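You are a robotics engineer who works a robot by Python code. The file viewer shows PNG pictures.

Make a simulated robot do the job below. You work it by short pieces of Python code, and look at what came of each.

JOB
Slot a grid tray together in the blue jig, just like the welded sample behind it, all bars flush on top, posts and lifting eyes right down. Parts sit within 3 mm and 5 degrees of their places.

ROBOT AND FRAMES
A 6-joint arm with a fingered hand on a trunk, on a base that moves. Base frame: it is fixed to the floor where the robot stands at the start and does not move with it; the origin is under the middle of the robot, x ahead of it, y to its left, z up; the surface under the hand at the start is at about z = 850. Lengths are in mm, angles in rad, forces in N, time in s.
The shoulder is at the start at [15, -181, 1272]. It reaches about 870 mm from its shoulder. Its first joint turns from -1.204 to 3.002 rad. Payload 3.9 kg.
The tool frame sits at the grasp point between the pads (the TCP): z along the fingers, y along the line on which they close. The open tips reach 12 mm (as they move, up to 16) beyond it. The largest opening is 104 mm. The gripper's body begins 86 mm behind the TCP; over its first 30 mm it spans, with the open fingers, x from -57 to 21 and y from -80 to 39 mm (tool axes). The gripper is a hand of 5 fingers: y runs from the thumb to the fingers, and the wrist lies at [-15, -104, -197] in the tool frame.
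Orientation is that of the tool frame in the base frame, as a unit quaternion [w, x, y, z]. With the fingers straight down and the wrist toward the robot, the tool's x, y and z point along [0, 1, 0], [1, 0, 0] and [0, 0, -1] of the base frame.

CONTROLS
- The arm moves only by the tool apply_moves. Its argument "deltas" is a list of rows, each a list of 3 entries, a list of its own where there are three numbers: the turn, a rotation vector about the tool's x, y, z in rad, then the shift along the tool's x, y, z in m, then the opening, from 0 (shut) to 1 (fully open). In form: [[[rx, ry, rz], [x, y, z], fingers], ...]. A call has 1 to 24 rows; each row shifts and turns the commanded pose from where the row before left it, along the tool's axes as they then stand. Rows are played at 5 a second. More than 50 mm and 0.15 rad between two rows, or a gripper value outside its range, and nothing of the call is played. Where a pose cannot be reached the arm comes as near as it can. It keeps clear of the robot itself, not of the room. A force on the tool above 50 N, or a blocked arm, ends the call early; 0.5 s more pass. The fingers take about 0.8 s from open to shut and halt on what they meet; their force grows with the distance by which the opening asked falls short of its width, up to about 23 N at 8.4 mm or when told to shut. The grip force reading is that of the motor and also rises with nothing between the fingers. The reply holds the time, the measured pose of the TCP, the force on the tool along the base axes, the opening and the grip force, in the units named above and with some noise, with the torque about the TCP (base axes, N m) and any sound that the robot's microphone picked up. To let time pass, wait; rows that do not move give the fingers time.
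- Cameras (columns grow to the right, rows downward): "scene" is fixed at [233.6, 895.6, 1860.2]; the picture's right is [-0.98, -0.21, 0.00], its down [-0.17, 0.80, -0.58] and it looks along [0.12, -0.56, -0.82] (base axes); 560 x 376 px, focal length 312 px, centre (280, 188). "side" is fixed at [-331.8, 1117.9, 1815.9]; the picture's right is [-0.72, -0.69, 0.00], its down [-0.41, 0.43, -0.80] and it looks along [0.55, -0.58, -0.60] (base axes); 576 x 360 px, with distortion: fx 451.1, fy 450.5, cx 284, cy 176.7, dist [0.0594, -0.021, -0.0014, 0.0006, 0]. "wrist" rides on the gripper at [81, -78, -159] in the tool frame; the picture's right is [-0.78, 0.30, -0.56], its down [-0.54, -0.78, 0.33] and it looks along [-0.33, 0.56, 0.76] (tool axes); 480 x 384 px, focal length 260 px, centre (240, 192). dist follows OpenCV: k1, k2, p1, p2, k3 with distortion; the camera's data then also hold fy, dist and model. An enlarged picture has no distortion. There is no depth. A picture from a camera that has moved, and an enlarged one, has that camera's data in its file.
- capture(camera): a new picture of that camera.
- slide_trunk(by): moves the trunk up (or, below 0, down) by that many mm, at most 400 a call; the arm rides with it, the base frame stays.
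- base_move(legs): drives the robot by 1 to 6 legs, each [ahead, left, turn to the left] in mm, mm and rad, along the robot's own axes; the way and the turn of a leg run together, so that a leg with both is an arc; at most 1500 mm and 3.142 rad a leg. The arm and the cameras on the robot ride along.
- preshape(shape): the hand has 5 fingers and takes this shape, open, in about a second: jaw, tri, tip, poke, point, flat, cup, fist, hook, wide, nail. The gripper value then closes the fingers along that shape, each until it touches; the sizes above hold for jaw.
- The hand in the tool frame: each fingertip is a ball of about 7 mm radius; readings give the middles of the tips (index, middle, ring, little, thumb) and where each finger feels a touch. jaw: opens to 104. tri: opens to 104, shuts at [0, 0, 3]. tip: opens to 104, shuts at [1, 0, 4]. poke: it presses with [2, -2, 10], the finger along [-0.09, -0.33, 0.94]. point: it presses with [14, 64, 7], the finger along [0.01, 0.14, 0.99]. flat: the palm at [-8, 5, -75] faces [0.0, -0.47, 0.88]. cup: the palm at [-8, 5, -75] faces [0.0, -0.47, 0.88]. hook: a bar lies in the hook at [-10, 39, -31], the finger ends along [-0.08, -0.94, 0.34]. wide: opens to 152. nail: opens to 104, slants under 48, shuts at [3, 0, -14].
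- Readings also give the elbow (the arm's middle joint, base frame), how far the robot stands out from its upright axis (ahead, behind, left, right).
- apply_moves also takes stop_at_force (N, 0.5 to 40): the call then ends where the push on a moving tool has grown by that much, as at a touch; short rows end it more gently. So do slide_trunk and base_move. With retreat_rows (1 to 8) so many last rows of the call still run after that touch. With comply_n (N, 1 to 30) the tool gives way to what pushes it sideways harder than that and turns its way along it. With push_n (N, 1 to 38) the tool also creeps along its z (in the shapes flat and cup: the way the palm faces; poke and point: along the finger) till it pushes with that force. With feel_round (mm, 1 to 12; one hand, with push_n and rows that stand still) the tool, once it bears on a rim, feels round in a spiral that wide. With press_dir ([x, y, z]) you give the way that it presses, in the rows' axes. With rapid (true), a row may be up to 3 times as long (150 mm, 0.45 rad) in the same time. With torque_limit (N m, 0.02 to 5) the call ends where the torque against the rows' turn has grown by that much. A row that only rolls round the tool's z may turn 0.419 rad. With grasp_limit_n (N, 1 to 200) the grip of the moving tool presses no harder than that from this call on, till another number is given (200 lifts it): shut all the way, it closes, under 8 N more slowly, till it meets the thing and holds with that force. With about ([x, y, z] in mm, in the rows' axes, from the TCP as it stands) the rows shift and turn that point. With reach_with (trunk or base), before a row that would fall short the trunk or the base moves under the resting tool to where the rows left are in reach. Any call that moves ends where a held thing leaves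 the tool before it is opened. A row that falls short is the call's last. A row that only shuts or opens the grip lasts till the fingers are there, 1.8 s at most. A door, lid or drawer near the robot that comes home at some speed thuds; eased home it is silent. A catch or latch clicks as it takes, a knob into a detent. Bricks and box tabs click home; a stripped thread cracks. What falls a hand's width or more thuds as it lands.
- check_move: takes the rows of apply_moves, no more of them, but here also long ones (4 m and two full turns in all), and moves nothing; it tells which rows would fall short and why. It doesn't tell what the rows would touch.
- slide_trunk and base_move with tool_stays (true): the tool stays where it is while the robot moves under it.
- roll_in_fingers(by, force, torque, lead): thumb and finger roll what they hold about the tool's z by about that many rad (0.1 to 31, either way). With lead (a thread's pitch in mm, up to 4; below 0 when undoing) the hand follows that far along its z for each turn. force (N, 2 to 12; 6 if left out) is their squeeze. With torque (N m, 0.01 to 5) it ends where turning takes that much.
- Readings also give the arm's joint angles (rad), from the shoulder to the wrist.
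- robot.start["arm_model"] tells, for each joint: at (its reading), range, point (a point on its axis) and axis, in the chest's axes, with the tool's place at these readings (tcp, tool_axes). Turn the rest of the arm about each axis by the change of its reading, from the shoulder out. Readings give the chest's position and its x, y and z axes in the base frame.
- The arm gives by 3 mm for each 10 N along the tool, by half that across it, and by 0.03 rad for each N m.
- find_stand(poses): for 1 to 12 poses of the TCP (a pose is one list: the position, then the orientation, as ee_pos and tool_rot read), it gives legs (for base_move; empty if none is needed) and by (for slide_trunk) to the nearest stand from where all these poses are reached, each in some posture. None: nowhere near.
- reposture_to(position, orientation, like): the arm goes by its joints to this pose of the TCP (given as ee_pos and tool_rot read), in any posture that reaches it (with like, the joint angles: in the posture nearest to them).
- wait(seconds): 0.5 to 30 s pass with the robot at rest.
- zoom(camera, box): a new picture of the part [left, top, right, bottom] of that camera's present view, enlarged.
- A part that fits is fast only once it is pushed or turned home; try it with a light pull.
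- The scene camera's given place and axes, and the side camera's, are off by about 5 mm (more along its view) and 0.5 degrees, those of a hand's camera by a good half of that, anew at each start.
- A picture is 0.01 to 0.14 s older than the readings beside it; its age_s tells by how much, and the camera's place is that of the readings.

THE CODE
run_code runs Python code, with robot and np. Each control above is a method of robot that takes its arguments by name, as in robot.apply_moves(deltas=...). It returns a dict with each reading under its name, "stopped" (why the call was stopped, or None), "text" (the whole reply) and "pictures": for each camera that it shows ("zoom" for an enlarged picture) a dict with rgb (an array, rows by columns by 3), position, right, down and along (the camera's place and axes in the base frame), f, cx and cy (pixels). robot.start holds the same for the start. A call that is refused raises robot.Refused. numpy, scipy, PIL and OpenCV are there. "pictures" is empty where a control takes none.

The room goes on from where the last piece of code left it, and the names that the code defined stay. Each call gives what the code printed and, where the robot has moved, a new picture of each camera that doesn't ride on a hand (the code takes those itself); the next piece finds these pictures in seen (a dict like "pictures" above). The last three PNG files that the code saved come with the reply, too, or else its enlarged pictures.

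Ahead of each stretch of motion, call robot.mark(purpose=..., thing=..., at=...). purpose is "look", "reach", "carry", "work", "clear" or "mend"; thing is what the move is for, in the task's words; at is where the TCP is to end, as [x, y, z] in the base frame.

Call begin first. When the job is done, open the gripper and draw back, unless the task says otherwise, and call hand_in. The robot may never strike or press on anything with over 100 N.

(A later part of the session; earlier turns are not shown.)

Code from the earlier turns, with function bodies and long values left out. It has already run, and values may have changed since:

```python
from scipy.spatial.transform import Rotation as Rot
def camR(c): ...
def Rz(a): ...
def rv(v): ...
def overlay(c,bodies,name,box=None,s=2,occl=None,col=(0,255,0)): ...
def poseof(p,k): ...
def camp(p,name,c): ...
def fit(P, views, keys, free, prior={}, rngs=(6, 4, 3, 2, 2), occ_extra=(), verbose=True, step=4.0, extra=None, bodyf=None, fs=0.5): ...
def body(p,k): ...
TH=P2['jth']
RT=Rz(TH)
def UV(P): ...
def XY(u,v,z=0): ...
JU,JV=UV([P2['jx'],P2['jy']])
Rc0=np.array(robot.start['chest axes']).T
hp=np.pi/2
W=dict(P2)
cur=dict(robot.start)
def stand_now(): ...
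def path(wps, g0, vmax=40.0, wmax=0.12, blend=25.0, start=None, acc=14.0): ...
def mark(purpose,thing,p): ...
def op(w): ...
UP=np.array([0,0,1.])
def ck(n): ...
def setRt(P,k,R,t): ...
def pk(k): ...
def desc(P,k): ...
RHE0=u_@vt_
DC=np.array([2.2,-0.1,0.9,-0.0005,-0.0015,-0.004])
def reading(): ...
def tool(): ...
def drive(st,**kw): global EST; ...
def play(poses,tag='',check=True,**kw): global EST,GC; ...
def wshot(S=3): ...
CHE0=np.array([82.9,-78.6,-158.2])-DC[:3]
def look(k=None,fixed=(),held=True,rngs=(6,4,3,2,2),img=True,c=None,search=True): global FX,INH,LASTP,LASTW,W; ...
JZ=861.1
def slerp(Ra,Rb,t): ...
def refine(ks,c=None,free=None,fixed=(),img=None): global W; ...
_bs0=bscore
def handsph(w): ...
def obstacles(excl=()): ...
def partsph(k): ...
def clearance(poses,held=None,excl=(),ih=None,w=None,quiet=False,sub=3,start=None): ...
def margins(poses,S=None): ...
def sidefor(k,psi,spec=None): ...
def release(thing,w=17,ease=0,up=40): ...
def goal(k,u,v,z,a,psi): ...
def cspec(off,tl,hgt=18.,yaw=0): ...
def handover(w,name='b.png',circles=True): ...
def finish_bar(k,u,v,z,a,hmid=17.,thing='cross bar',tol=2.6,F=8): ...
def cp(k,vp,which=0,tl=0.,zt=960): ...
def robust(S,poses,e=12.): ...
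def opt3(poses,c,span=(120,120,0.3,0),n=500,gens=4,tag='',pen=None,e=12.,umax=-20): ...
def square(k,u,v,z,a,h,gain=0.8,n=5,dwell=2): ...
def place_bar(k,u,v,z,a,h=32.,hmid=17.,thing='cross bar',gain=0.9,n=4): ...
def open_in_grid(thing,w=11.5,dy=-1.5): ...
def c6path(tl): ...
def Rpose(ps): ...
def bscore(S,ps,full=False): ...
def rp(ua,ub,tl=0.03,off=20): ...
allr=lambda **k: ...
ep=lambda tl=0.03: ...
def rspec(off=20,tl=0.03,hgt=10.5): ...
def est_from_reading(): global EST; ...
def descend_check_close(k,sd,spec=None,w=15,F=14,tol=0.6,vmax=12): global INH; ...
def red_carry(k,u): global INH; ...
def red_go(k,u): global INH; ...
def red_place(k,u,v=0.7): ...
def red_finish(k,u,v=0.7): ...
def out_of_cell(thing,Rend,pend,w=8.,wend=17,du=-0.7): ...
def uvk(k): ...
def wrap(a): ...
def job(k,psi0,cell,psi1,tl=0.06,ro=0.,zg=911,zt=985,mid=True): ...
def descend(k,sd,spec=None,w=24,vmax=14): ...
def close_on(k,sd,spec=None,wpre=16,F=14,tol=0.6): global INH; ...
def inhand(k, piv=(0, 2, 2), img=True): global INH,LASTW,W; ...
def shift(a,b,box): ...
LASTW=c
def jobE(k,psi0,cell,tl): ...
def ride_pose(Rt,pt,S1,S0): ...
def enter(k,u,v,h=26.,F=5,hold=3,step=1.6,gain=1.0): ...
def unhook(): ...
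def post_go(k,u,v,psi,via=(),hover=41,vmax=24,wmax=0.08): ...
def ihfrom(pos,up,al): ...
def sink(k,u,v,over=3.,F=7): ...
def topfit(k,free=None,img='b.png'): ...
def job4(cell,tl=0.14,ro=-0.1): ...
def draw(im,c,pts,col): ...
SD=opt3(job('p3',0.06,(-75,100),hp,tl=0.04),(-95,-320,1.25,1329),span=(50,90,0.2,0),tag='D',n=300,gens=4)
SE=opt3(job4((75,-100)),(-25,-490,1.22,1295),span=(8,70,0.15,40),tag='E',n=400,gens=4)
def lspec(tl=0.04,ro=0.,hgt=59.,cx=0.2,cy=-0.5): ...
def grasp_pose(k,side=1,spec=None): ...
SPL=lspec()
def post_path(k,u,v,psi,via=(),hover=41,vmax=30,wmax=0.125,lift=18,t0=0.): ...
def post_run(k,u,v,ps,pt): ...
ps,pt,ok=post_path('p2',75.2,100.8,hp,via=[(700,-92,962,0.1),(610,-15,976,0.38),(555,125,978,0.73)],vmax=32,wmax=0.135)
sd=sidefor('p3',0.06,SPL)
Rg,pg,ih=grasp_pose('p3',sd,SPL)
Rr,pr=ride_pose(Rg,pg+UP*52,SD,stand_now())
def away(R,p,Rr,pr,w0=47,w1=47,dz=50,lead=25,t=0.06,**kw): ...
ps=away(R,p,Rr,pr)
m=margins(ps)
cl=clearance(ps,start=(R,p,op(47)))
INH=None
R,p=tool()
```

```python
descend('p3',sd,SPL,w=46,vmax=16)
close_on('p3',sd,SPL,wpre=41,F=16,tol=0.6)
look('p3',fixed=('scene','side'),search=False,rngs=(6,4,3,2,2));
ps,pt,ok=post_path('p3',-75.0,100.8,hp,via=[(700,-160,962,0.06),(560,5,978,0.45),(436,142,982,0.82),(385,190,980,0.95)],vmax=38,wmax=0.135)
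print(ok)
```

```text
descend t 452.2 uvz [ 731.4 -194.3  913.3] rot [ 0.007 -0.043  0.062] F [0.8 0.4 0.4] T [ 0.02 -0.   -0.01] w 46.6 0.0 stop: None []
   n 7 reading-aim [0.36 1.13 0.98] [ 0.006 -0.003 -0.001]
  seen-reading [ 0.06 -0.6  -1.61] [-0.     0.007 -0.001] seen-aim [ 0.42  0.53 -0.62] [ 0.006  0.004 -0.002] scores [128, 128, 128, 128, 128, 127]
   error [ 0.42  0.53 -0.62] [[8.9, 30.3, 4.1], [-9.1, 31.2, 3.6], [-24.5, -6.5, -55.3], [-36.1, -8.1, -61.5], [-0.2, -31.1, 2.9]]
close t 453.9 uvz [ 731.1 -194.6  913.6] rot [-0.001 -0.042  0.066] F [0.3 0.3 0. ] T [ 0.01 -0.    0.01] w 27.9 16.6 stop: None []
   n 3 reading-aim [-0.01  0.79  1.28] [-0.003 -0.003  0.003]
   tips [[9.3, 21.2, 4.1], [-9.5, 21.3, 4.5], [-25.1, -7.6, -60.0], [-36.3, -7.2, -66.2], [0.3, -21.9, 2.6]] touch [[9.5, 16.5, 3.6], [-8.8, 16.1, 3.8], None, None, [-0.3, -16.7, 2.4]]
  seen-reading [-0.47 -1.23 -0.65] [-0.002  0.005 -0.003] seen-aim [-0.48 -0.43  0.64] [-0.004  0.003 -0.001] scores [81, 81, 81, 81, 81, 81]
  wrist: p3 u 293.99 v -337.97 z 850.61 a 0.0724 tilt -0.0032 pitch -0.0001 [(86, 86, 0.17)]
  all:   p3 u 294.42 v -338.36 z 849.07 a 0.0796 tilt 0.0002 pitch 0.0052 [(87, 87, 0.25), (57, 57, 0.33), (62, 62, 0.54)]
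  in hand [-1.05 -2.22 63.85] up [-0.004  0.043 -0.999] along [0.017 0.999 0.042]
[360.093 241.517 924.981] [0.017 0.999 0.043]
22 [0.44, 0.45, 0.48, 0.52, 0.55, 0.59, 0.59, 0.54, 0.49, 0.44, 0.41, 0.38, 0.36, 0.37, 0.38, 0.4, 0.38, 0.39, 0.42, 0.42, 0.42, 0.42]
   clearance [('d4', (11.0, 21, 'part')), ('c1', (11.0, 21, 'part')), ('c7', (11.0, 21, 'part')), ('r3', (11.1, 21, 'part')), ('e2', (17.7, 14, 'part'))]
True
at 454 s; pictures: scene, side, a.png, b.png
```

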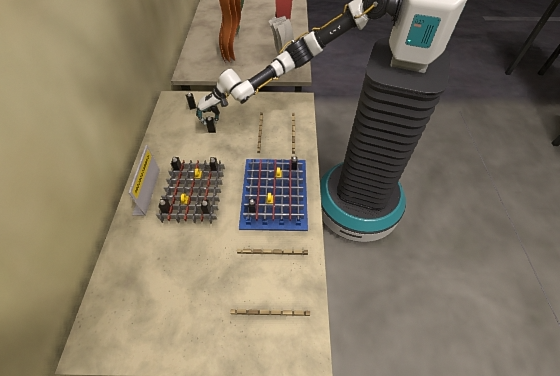

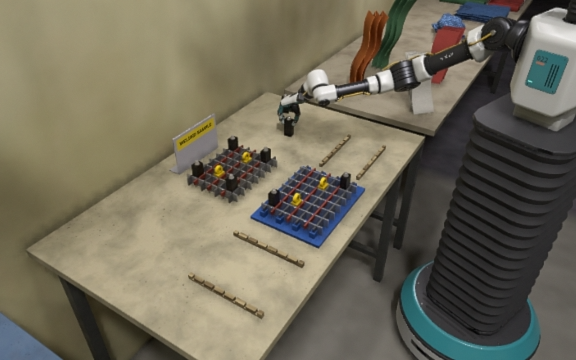

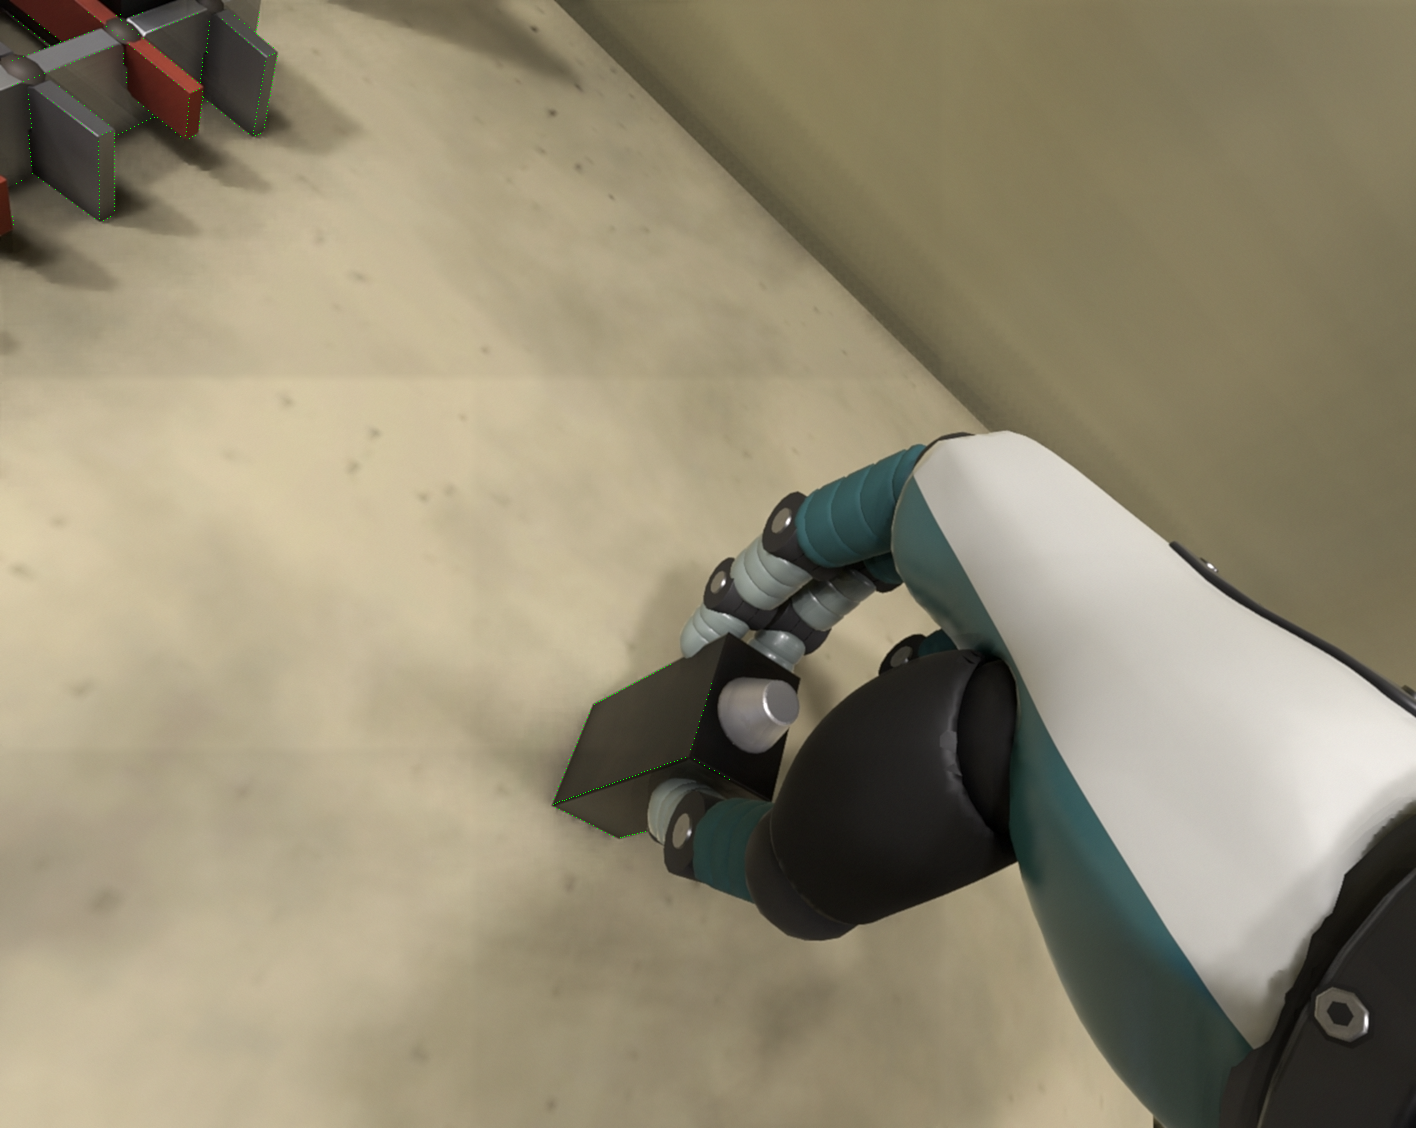

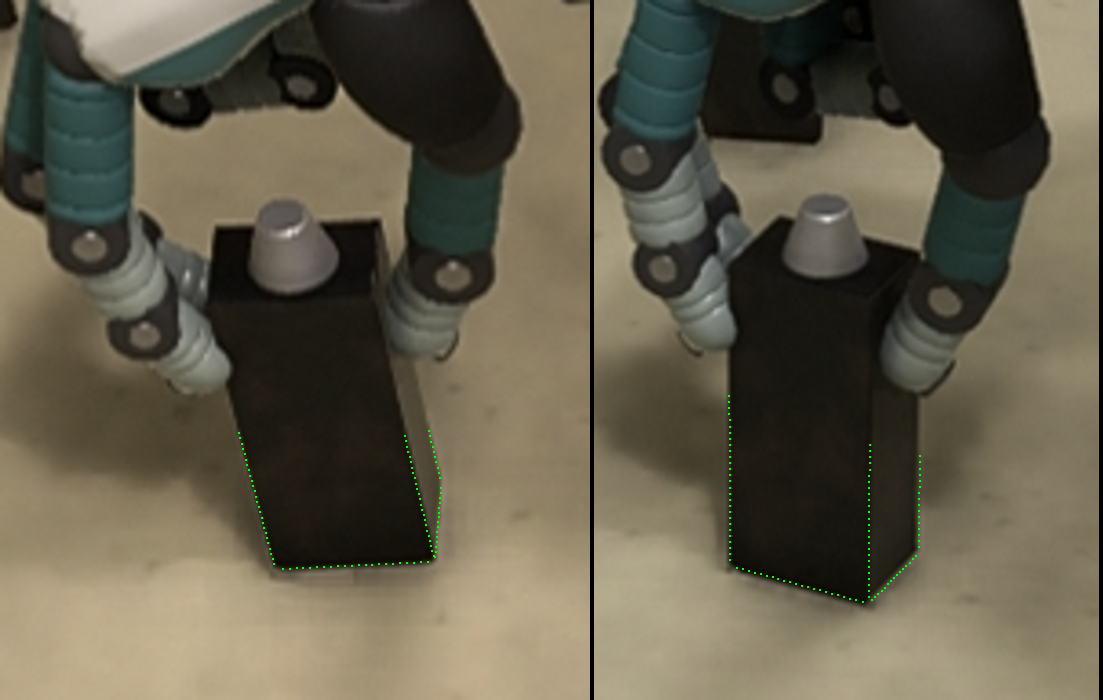

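```python
post_run('p3',-75.0,100.8,ps,pt)
```

```text
carry t 458.8 uvz [359.5 243.4 962.1] rot [ 0.029 -0.042  1.56 ] F [ 0.4 -0.8 -2.1] T [ 0.01 -0.    0.02] w 28.1 16.3 stop: None []
   n 23 reading-aim [-0.56  1.87 -3.88] [ 0.003 -0.004  0.006]
[[8.1, 20.5, 3.5], [-9.5, 21.3, 4.5], [-24.9, -4.6, -64.8], [-37.1, -6.6, -69.4], [0.3, -21.9, 2.6]] [[8.6, 16.1, 3.9], [-9.2, 15.9, 2.1], None, None, [0.4, -16.8, 2.9]]
  seen-reading [-1.39  0.22 -1.58] [-0.005 -0.001 -0.003] seen-aim [-1.95  2.08 -5.46] [-0.003 -0.005  0.003] scores [496, 496, 496, 417, 373, 304]
  wrist: p3 u -77.66 v 102.38 z 897.17 a 1.5589 tilt 0.0139 pitch -0.0043 [(78, 78, 0.17)]
  all:   p3 u -77.96 v 101.97 z 898.38 a 1.5589 tilt 0.0099 pitch -0.0060 [(77, 77, 0.21), (15, 15, 0.08), (57, 57, 0.67)]
  in hand [ 0.25 -2.92 62.07] up [-0.019  0.034 -0.999] along [0.002 0.999 0.034]
   end errors [[-3.15, 1.17, 37.18], [-2.77, 1.17, 37.37]]
at 459 s; pictures: scene, side, a.png, b.png
```

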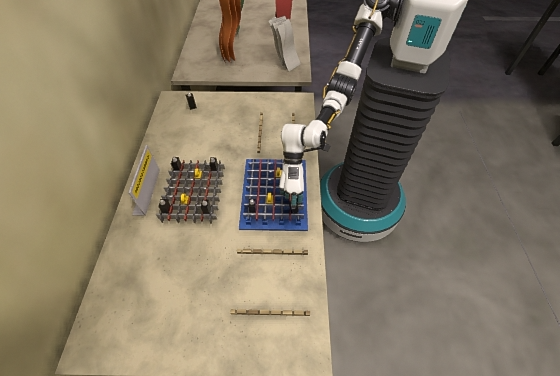

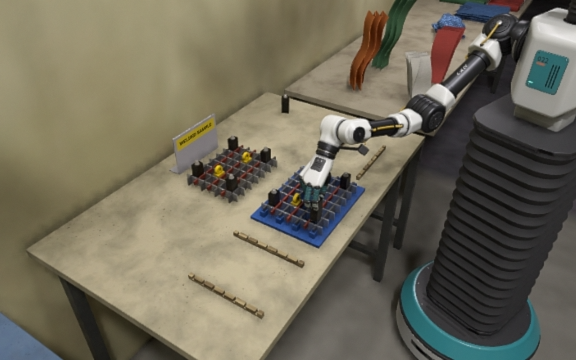

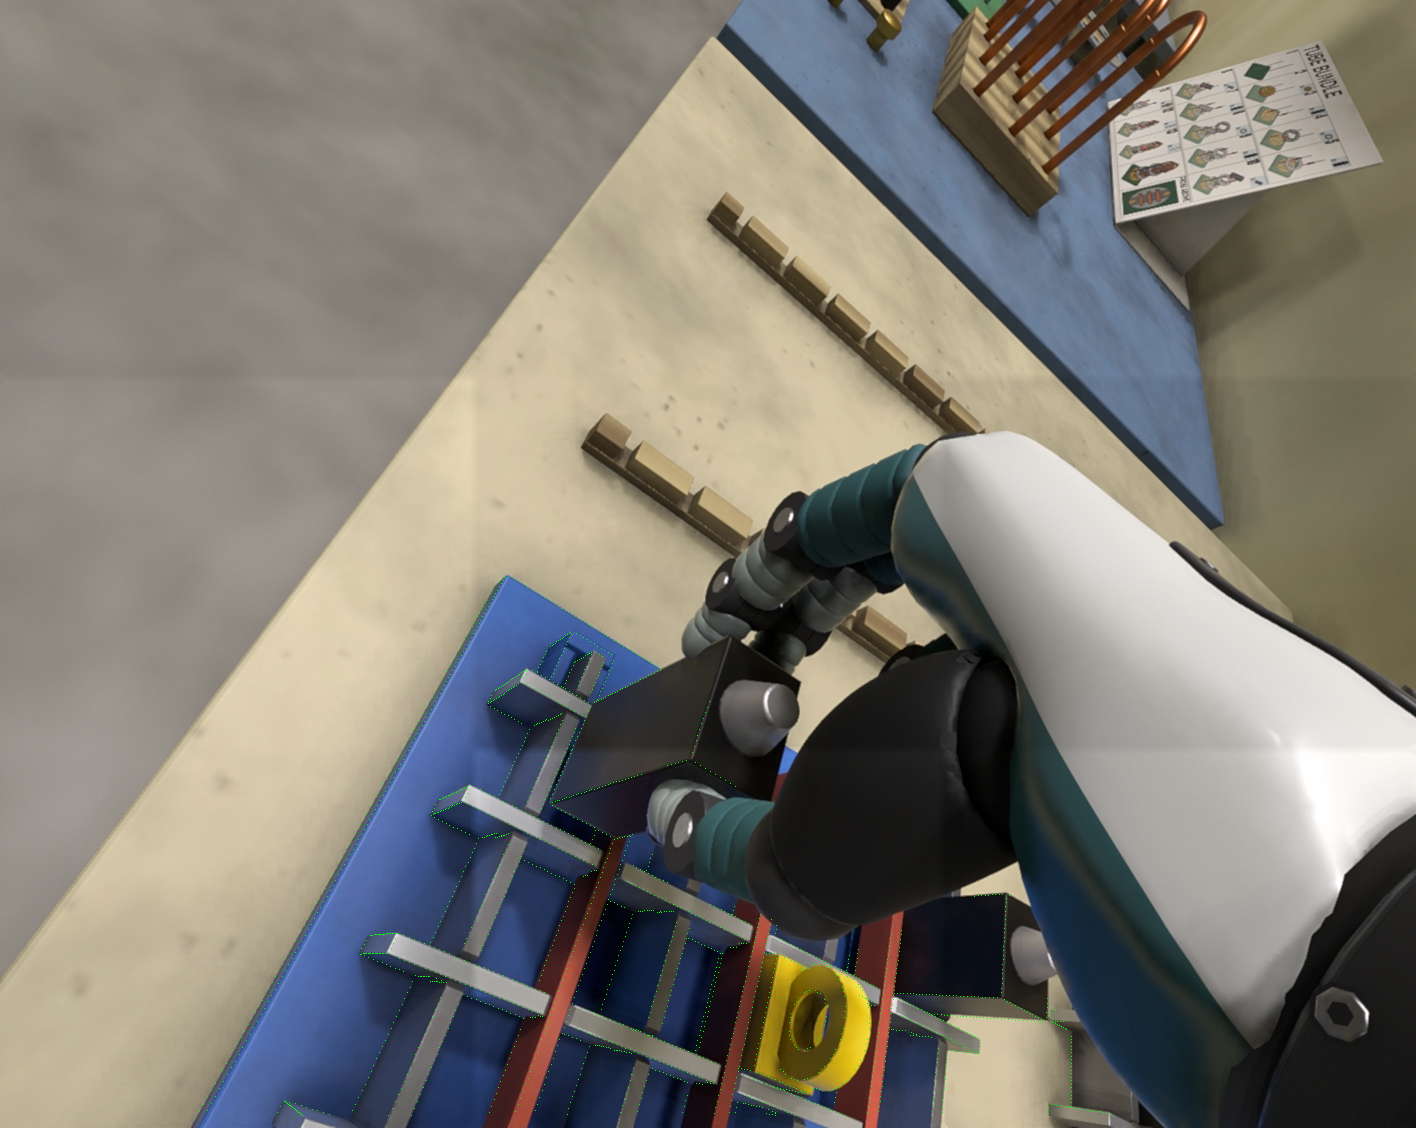

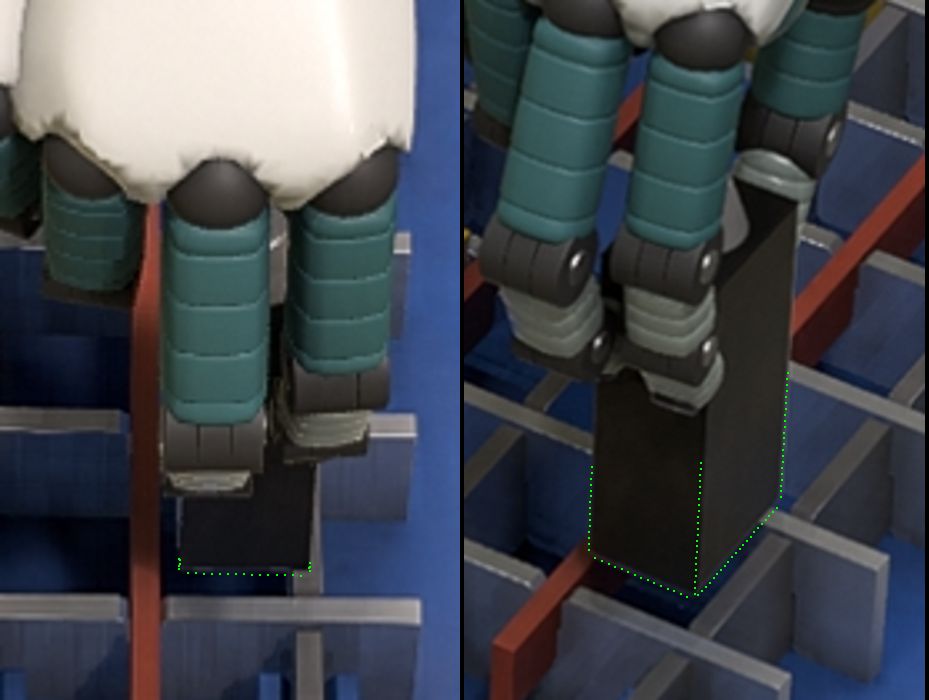

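```python
sink('p3',-75.0,100.8,over=2.,F=7)
```

```text
sink t 461.9 uvz [361.9 241.7 925.5] rot [ 0.01  -0.044  1.568] F [-0.1  0.4 -0.6] T [-0.02  0.01  0.01] w 27.9 16.1 stop: None []
   n 14 reading-aim [ 1.38 -1.08  4.27] [ 0.    -0.002 -0.001]
   tips [[8.1, 20.5, 3.5], [-9.5, 21.3, 4.5], [-24.9, -4.6, -64.8], [-37.1, -6.6, -69.4], [0.3, -21.9, 2.6]] [[8.9, 15.9, 4.0], [-9.2, 15.3, 3.0], None, None, [-0.2, -16.9, 3.2]]
  seen-reading [-1.42  0.65 -2.65] [-0.001 -0.003 -0.002] seen-aim [-0.05 -0.43  1.63] [-0.001 -0.005 -0.003] scores [402, 396, 392, 305, 234, 228]
  wrist: p3 u -74.90 v 100.81 z 859.75 a 1.5687 tilt 0.0058 pitch 0.0023 [(28, 29, 0.13)]
  all:   p3 u -75.31 v 100.27 z 860.34 a 1.5650 tilt 0.0072 pitch 0.0051 [(29, 29, 0.18), (5, 6, 0.23)]
  in hand [ 0.85 -2.99 62.44] up [-0.032  0.038 -0.999] along [-0.001  0.999  0.038]
   end errors [[-0.4, -0.52, -0.68], [-0.22, -0.53, -0.84]]
at 462 s; pictures: scene, side, a.png, b.png
```

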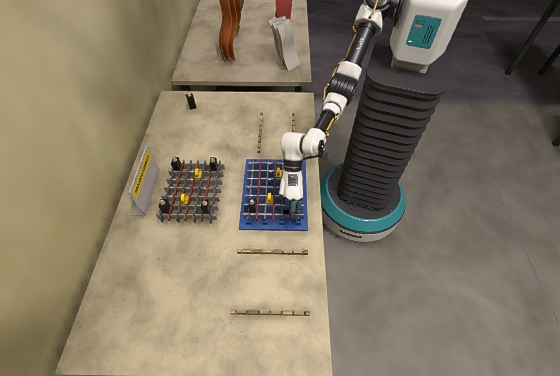

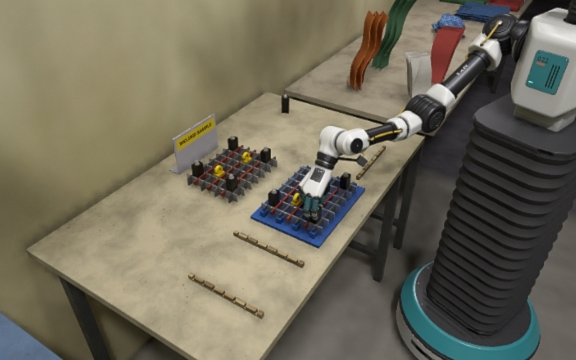

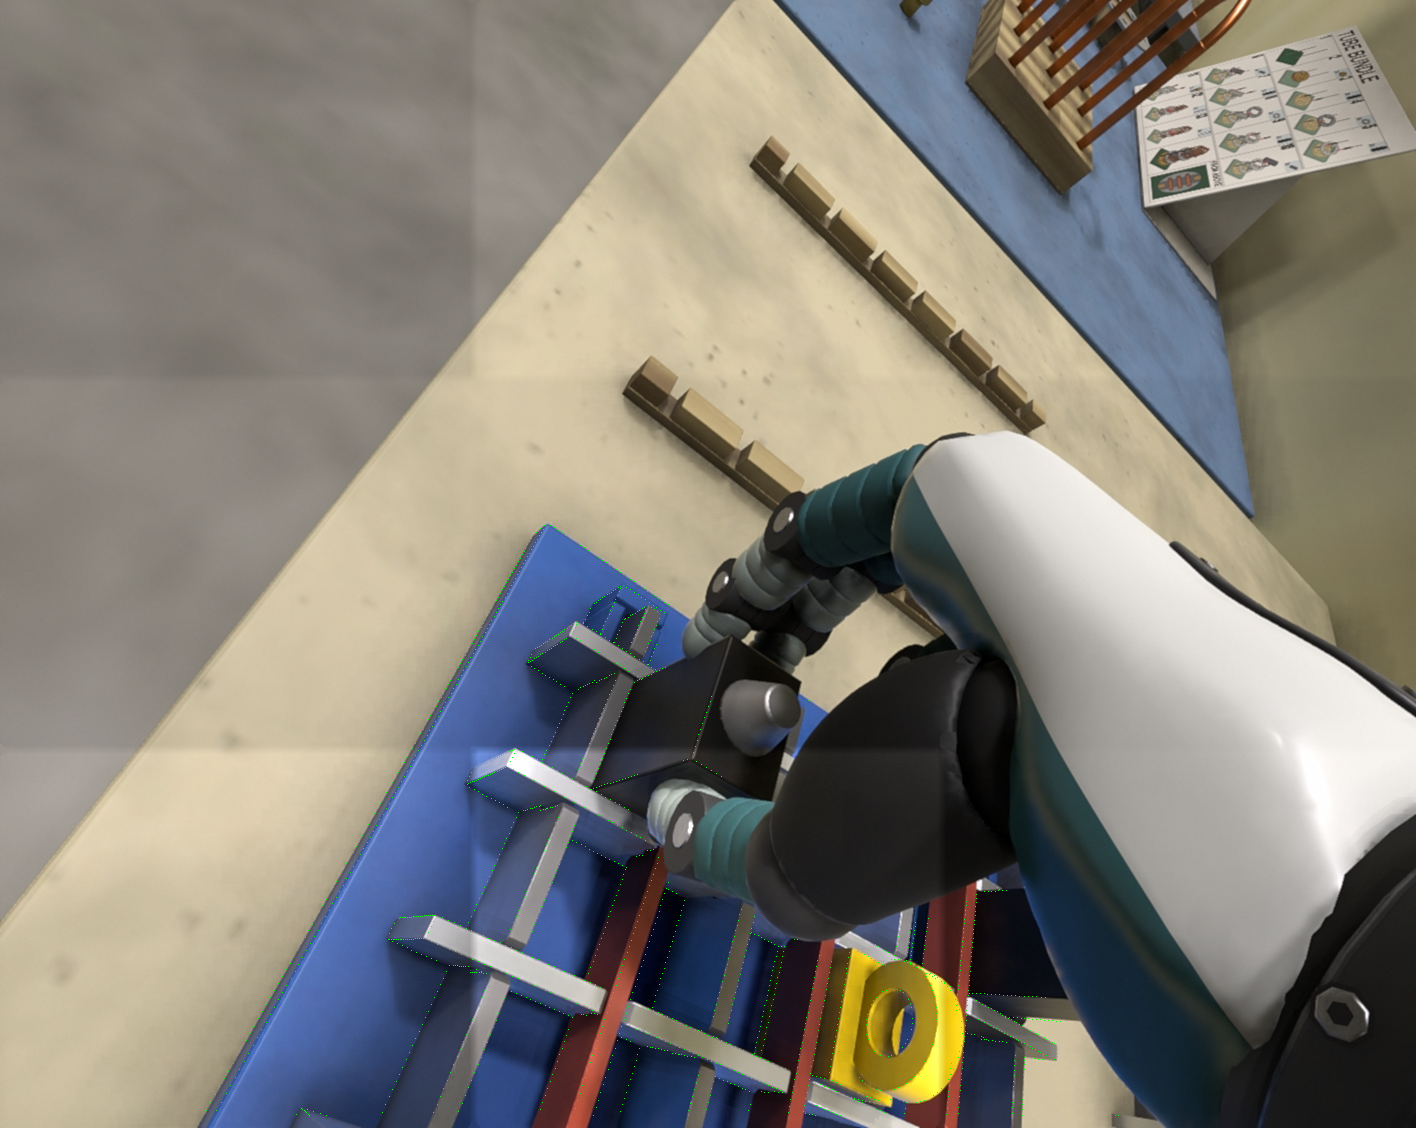

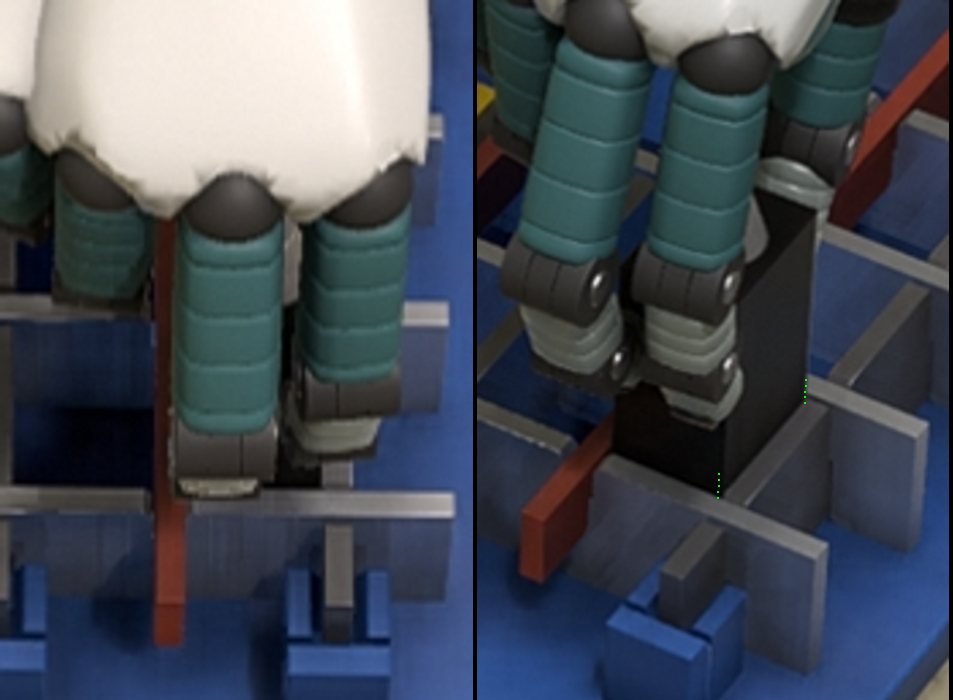

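```python
def ray(c,x,y): d=np.array(c['right'])*(x-c['cx'])/c['f']+np.array(c['down'])*(y-c['cy'])/c['f']+np.array(c['along']); return np.array(c['position']),d
def onz(c,x,y,z): o,d=ray(c,x,y); return UV(o+d*(z-o[2])/d[2])
sc=robot.start['pictures']['scene']; si=robot.start['pictures']['side']
print('white base',onz(sc,283,70,850),onz(sc,298,68,850),onz(si,412,112,850),onz(si,431,112,850))
print('orange base',onz(sc,226,59,850),onz(si,355,86,850)); print('bench end',onz(sc,162,92,850),onz(sc,313,94,850))
SP4=lspec(0.14,-0.1)
sd=sidefor('p4',0.43,SP4); Rg,pg,ih=grasp_pose('p4',sd,SP4); print(UV(pg),UV(Rg[:,1]),UV(Rg[:,2]))
def armpts(S,R,p):
    m,q,cl,sv,pts=_bs0(S[None],tuple(UV(p))+(np.arctan2(*UV(R[:,1])[[1,0]]),),True,Rt=R)
    Rr_=Rz(TH+S[2]); Rc=Rr_@Rc0; pc=np.r_[S[:2],S[3]]@RT.T+Rr_@np.array([-24.9,2.6,0])
    return m[0],np.array([UV(Rc@x+pc) for x in pts[0]]).round(0)
for dz in(0,52): print(armpts(SE,Rg,pg+UP*dz))
INH_=INH; INH=ih; Rt,pt=goal('p4',75.2,-99.2,JZ,hp,hp); INH=INH_; print(armpts(SE,Rt,pt))
for ch in(1329,1310,1293,1270):
    S=SE.copy(); S[3]=ch; print(ch,margins([(Rg,pg,0),(Rg,pg+UP*30,0),(Rg,pg+UP*52,0),(Rt,pt,0),(Rt,pt+UP*50,0)],S))
S0=stand_now(); Rr,pr=ride_pose(Rg,pg+UP*(50+S0[3]-SE[3]),SE,S0); print(UV(pr),margins([(Rr,pr,0)]))
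```

```text
white base [ 413.841 -656.805  850.   ] [ 332.636 -676.624  850.   ] [ 371.085 -641.805  850.   ] [ 300.171 -687.487  850.   ]
orange base [ 733.913 -752.763  850.   ] [ 699.101 -745.412  850.   ]
bench end [1022.778 -458.506  850.   ] [ 259.968 -458.617  850.   ]
[ 848.195 -354.785  912.339] [0.901 0.41  0.14 ] [ 0.168 -0.033 -0.985]
(np.float64(0.37455414530332654), array([[  86., -503., 1294.],
       [ 152., -527., 1294.],
       [ 437., -521., 1124.],
       [ 526., -482., 1094.],
       [ 727., -405., 1094.],
       [ 764., -393., 1055.]]))
(np.float64(0.39611512468723126), array([[  86., -503., 1294.],
       [ 151., -527., 1294.],
       [ 447., -548., 1144.],
       [ 536., -501., 1125.],
       [ 727., -405., 1146.],
       [ 764., -393., 1107.]]))
(np.float64(0.3322675123407771), array([[  86., -503., 1294.],
       [ 152., -527., 1294.],
       [ 311., -332., 1076.],
       [ 362., -245., 1071.],
       [ 507.,  -89., 1105.],
       [ 511.,  -50., 1066.]]))
1329 [0.27, 0.37, 0.39, 0.43, 0.45]
1310 [0.34, 0.39, 0.4, 0.41, 0.44]
1293 [0.38, 0.4, 0.4, 0.33, 0.37]
1270 [0.4, 0.4, 0.38, 0.23, 0.29]
[ 762.231 -190.814  998.994] [0.4]
at 462 s; pictures: none, as the robot has not moved
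```

```python
setRt(W,'p3',Rz(TH+hp),XY(JU-75.1,JV+100.6,JZ))
SE[3]=S0[3]; SE[0]=-22
Rr,pr=ride_pose(Rg,pg+UP*52,SE,S0); R,p=tool()
ps=away(R,p,Rr,pr,dz=52,lead=28,t=0.04,vmax=42); m=margins(ps); print(len(ps),m); cl=clearance(ps,start=(R,p,op(47))); assert cl[0][1][0]>4 and min(m)>0.15
release('post',w=47); INH=None
mark('reach','post',pg)
play(ps,'reach')
drive(SE)
print(reading()[1],margins([(Rg,pg,0),(Rg,pg+UP*30,0)]))
look(None); refine(['p4'],fixed=('scene','side')); R,p=tool(); print(UV(p-pg)); topfit('p3');
```

```text
21 [0.41, 0.41, 0.41, 0.42, 0.41, 0.41, 0.42, 0.4, 0.4, 0.41, 0.44, 0.49, 0.54, 0.59, 0.6, 0.54, 0.5, 0.45, 0.42, 0.39, 0.38]
   clearance [('p3', (6.3, 0, (0, -31, 3))), ('c1', (21.0, 0, (0, -32, 6))), ('d4', (21.6, 0, (9, 32, 6))), ('r3', (22.2, 0, (-9, 32, 6))), ('c7', (23.2, 0, (9, 32, 6)))]
open t 463.4 uvz [360.8 240.8 922.9] rot [ 0.01  -0.044  1.568] F [0.3 0.  0.4] T [-0.   -0.01 -0.02] w 47.4 0.1 stop: None []
   n 1 reading-aim [ 0.33 -1.56  0.05] [0.001 0.003 0.002]
   tips [[9.1, 30.5, 3.8], [-8.6, 30.9, 3.6], [-25.0, -6.4, -56.9], [-36.8, -8.5, -62.5], [0.3, -31.7, 2.8]] touch None
reach t 468.6 uvz [ 766.9 -188.4  962.6] rot [-0.064 -0.157  0.429] F [-0.  -0.2 -0.3] T [-0.02  0.   -0.01] w 47.9 0.1 stop: None []
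   n 21 reading-aim [ 2.66  2.38 -1.74] [0.003 0.003 0.005]
base t 470.8 uvz [ 851.  -351.3  963.2] rot [-0.067 -0.157  0.424] F [-0.2 -0.3  0.2] T [-0.01 -0.01  0.03] w 47.9 0.0 stop: None []
  stand [ -21.037 -479.5      1.242 1329.2  ]
[ 902.2 -183.7  963.2] [0.27, 0.36]
  seen-reading [-2.2  -1.16  0.48] [ 0.002  0.002 -0.005] seen-aim [-2.2  -1.16  0.48] [ 0.002  0.002 -0.005] scores [64, 64, 64, 64, 64, 64]
   p4 u 411.79 v -496.10 z 850.00 a 0.4258 tilt 0.0000 pitch 0.0000 [(110, 110, 0.16), (116, 116, 0.28), (121, 122, 0.28)]
[ 0.664  2.285 51.345]
  fixed: p3 u -75.20 v 99.23 z 861.19 a 1.5837 tilt 0.0031 pitch 0.0075 [(135, 135, 0.32), (111, 114, 0.35)]
at 471 s; pictures: scene, side, a.png, b.png
```

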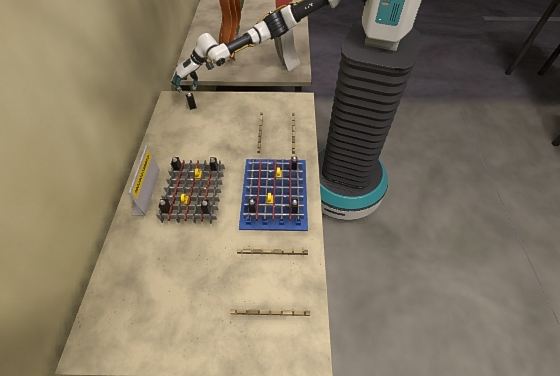

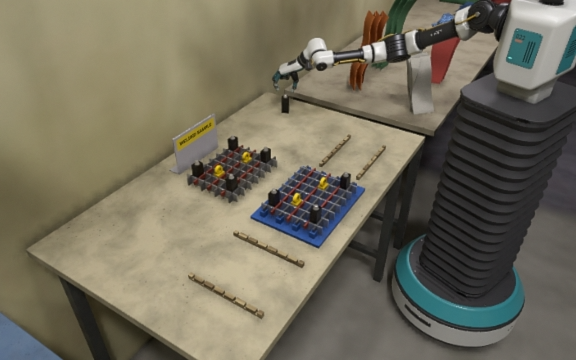

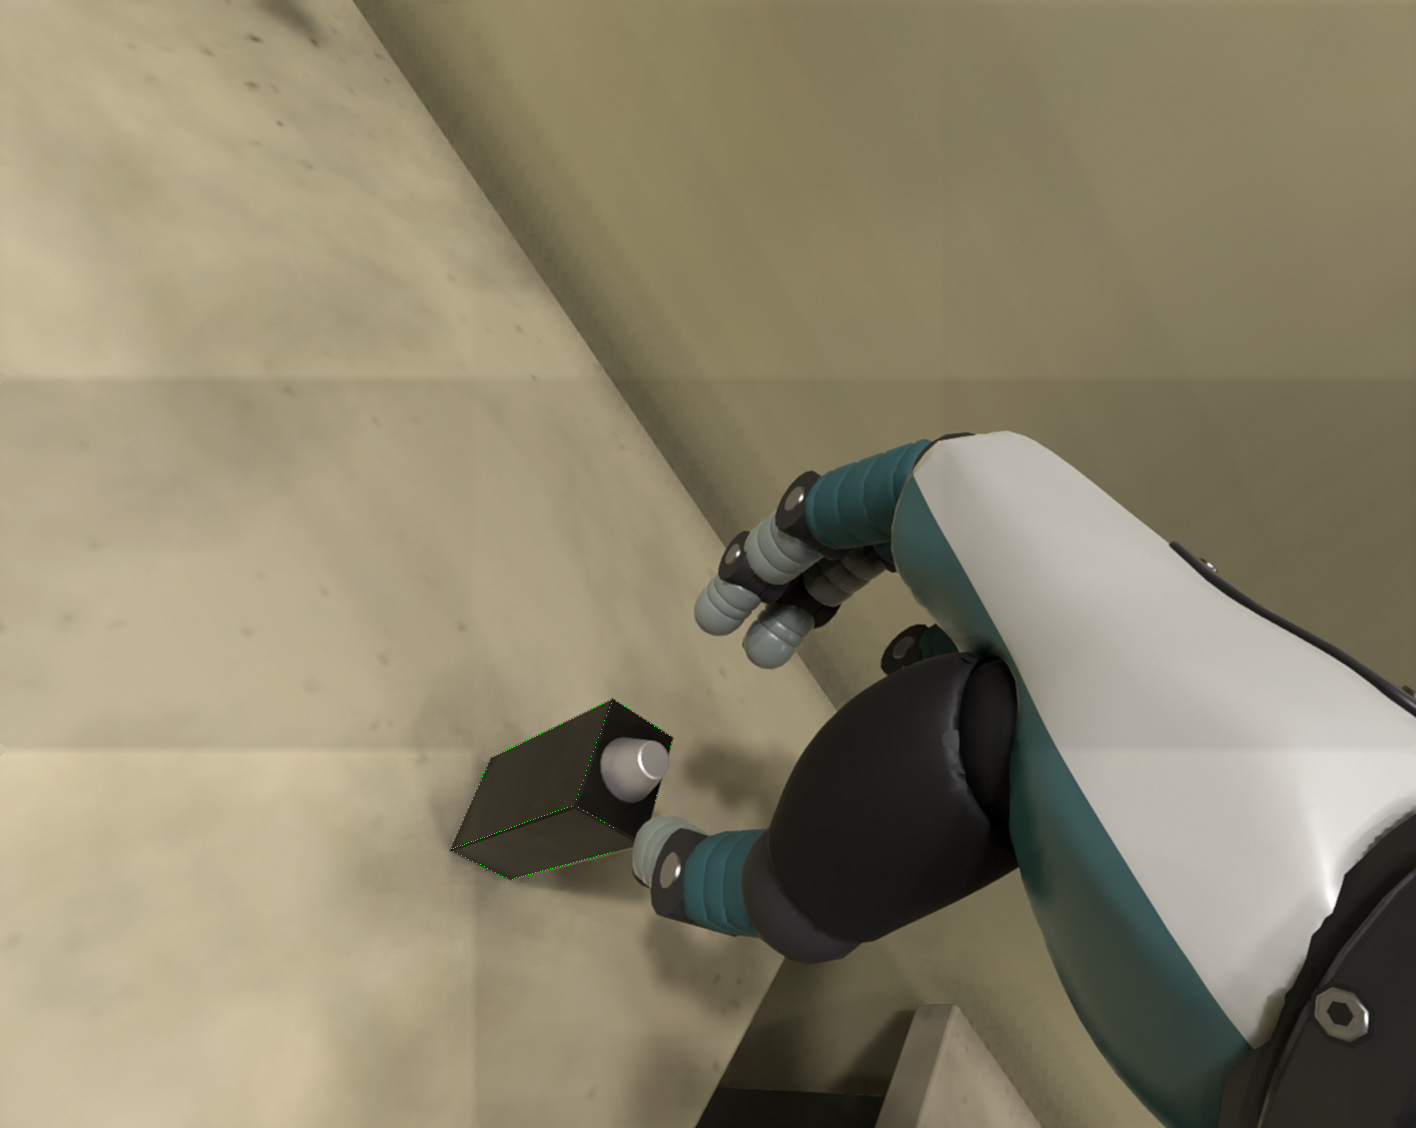

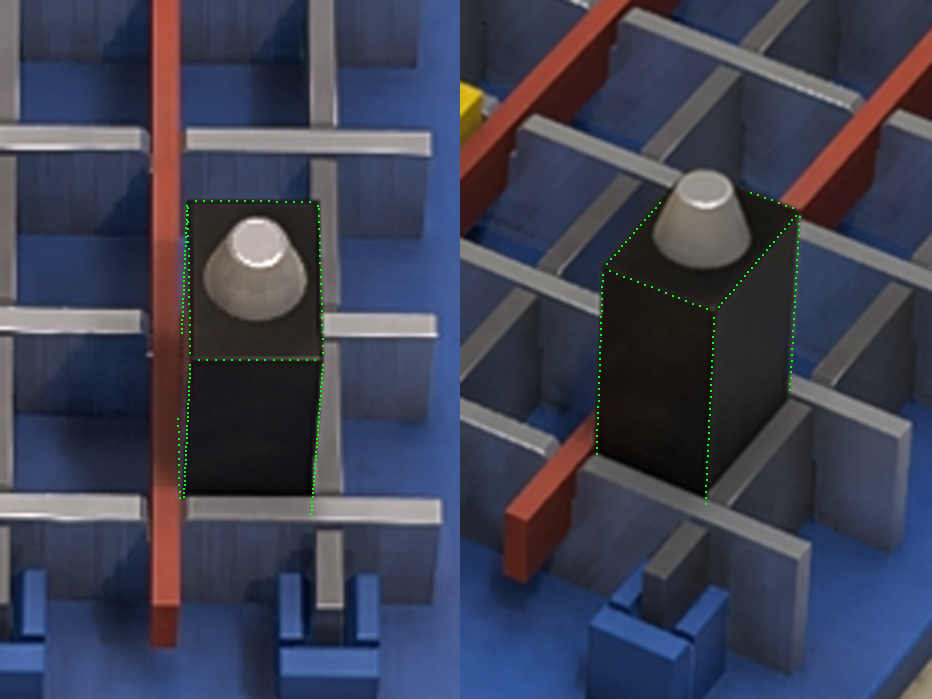

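```python
SP4=lspec(0.14,-0.1,cx=0.4)
Rg,pg,ih=grasp_pose('p4',sd,SP4); clearance([(Rg,pg,op(47))],start=(Rg,pg+UP*30,op(47)),sub=6)
descend('p4',sd,SP4,w=47,vmax=14); print(cur['chest position'],cur['joint angles'])
```

```text
clearance [('p4', (6.2, 0, (0, -31, 3))), ('Sp1', (324.5, 0, (81, -78, -159))), ('Sc1', (336.4, 0, (81, -78, -159))), ('Sp2', (337.5, 0, (81, -78, -159))), ('Se2', (365.7, 0, (81, -78, -159)))]
descend t 472.4 uvz [ 852.1 -355.7  912.3] rot [-0.067 -0.157  0.424] F [-0.5 -0.1  0.4] T [-0.02  0.01 -0.02] w 47.9 0.1 stop: None []
   n 7 reading-aim [ 3.87 -0.74 -0.06] [0.001 0.003 0.006]
  seen-reading [-2.29  0.08 -0.57] [ 0.002  0.005 -0.005] seen-aim [ 1.58 -0.67 -0.63] [0.003 0.007 0.001] scores [47, 46, 46, 46, 46, 39]
   error [ 1.58 -0.67 -0.63] [[9.1, 30.5, 3.8], [-8.6, 30.9, 3.6], [-24.7, -6.9, -56.6], [-35.8, -8.9, -61.6], [0.3, -31.7, 2.8]]
[73.1, -504.7, 1329.4] [0.449, 0.88, 0.0, 0.679, 0.469, -0.641, 0.302]
at 472 s; pictures: scene, side, a.png
```

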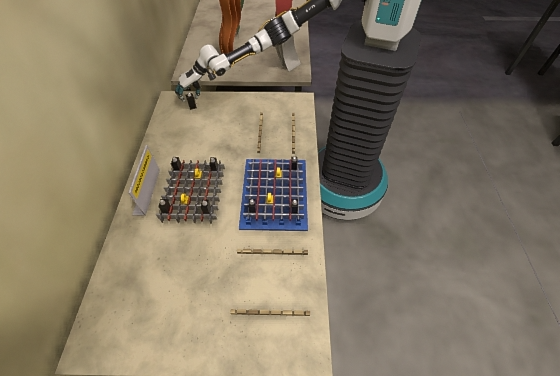

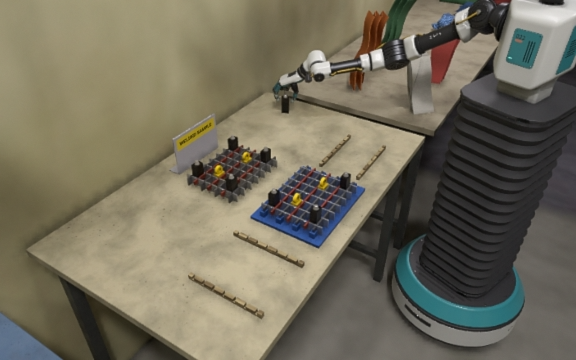

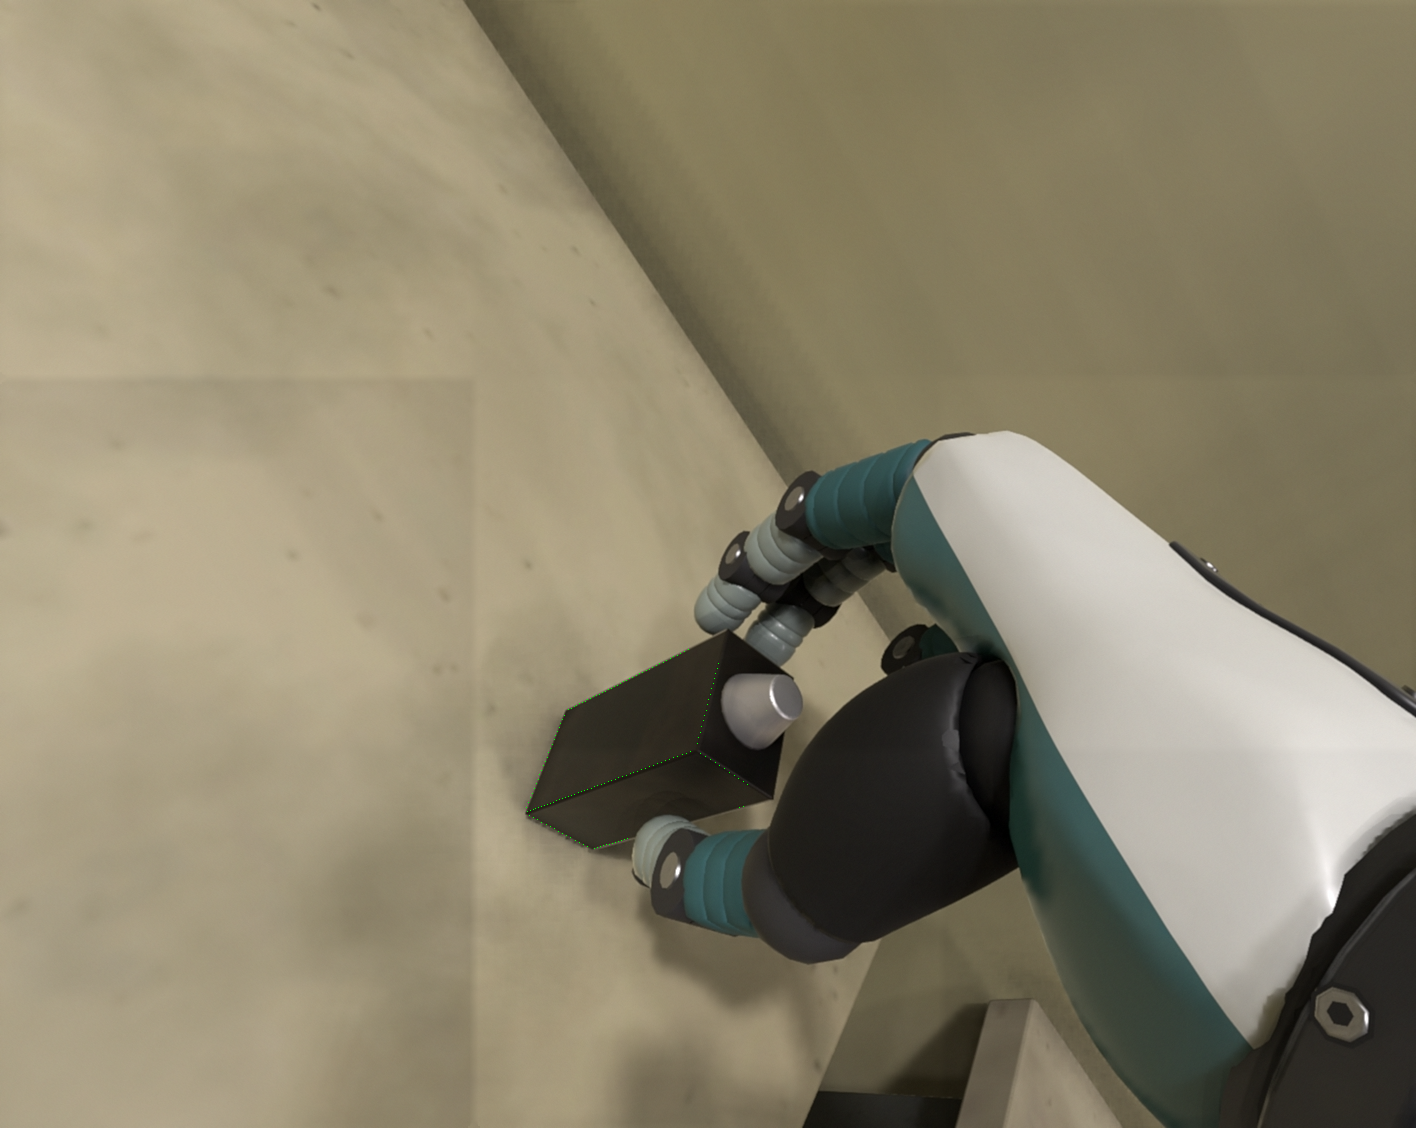

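```python
close_on('p4',sd,SP4,wpre=41,F=16,tol=0.6)
inhand0=INH
def inhand2(k):
    global W,INH,LASTW
    c=wshot(); LASTW=c; P=dict(W); Re,pe=tool(); Rc_=rv(DC[3:])@RHE0
    dd=np.r_[pe+Re@(CHE0+DC[:3])-c['position'],Rot.from_matrix((Re@Rc_)@camR(c)).as_rotvec()]
    for q,x in zip(ck('w'),dd): P[q]=x
    setRt(P,k,Re@INH[0],pe+Re@INH[1]); pr={q:(P[q],2. if i<3 else 0.08) for i,q in enumerate(pk(k))}
    P,sd_,st=fit(P,[(lambda p:camp(p,'w',c),[k],[])],[k],pk(k),pr,rngs=(12,9,6,4,3,2,2),step=2.); print('  wrist:',desc(P,k),list(st.values()))
    for q in pk(k): W[q]=P[q]
    Rk,tk=poseof(W,k); INH=(Re.T@Rk,Re.T@(tk-pe)); print('  in hand',INH[1].round(2),'up',INH[0][:,2].round(4),'along',INH[0][:,0].round(4))
    overlay(camp(P,'w',c),[body(P,k)],'a.png',(480,560,880,900),3)
inhand2('p4'); print(ih[1],ih[0][:,2])
ps,pt,ok=post_path('p4',75.2,-99.2,hp,via=[(815,-325,955,0.08),(650,-130,975,0.55),(550,-5,978,0.9)],vmax=36,wmax=0.12)
print(ok)
```

```text
close t 474.8 uvz [ 848.6 -355.1  911.2] rot [-0.076 -0.165  0.423] F [-0.5 -0.4 -0.2] T [-0.05  0.01 -0.06] w 27.3 16.2 stop: None []
   n 3 reading-aim [ 0.32 -0.16 -1.16] [-0.006 -0.007  0.005]
   tips [[9.0, 18.6, 2.8], [-8.5, 17.7, 4.1], [-25.6, -7.5, -60.7], [-35.9, -7.5, -67.6], [-0.1, -25.5, 2.9]] touch [[7.5, 12.7, 2.9], [-8.8, 13.2, 2.9], None, None, [0.8, -19.8, 3.4]]
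  wrist: p4 u 412.27 v -496.57 z 850.74 a 0.4553 tilt 0.0181 pitch -0.0414 [(101, 101, 0.14)]
  in hand [ 5.54 -8.39 60.79] up [-0.118  0.099 -0.988] along [0.039 0.995 0.095]
[ 6.233 -8.733 61.431] [-0.099  0.14  -0.985]
[509.938  44.351 922.651] [0.027 0.995 0.099]
21 [0.29, 0.33, 0.39, 0.46, 0.5, 0.55, 0.6, 0.59, 0.54, 0.5, 0.45, 0.42, 0.4, 0.4, 0.41, 0.44, 0.45, 0.45, 0.45, 0.44, 0.44]
   clearance [('c6', (11.0, 20, 'part')), ('d1', (11.0, 20, 'part')), ('c5', (11.0, 20, 'part')), ('r1', (11.0, 20, 'part')), ('d2', (33.2, 20, 'part'))]
True
at 475 s; pictures: scene, side, a.png
```

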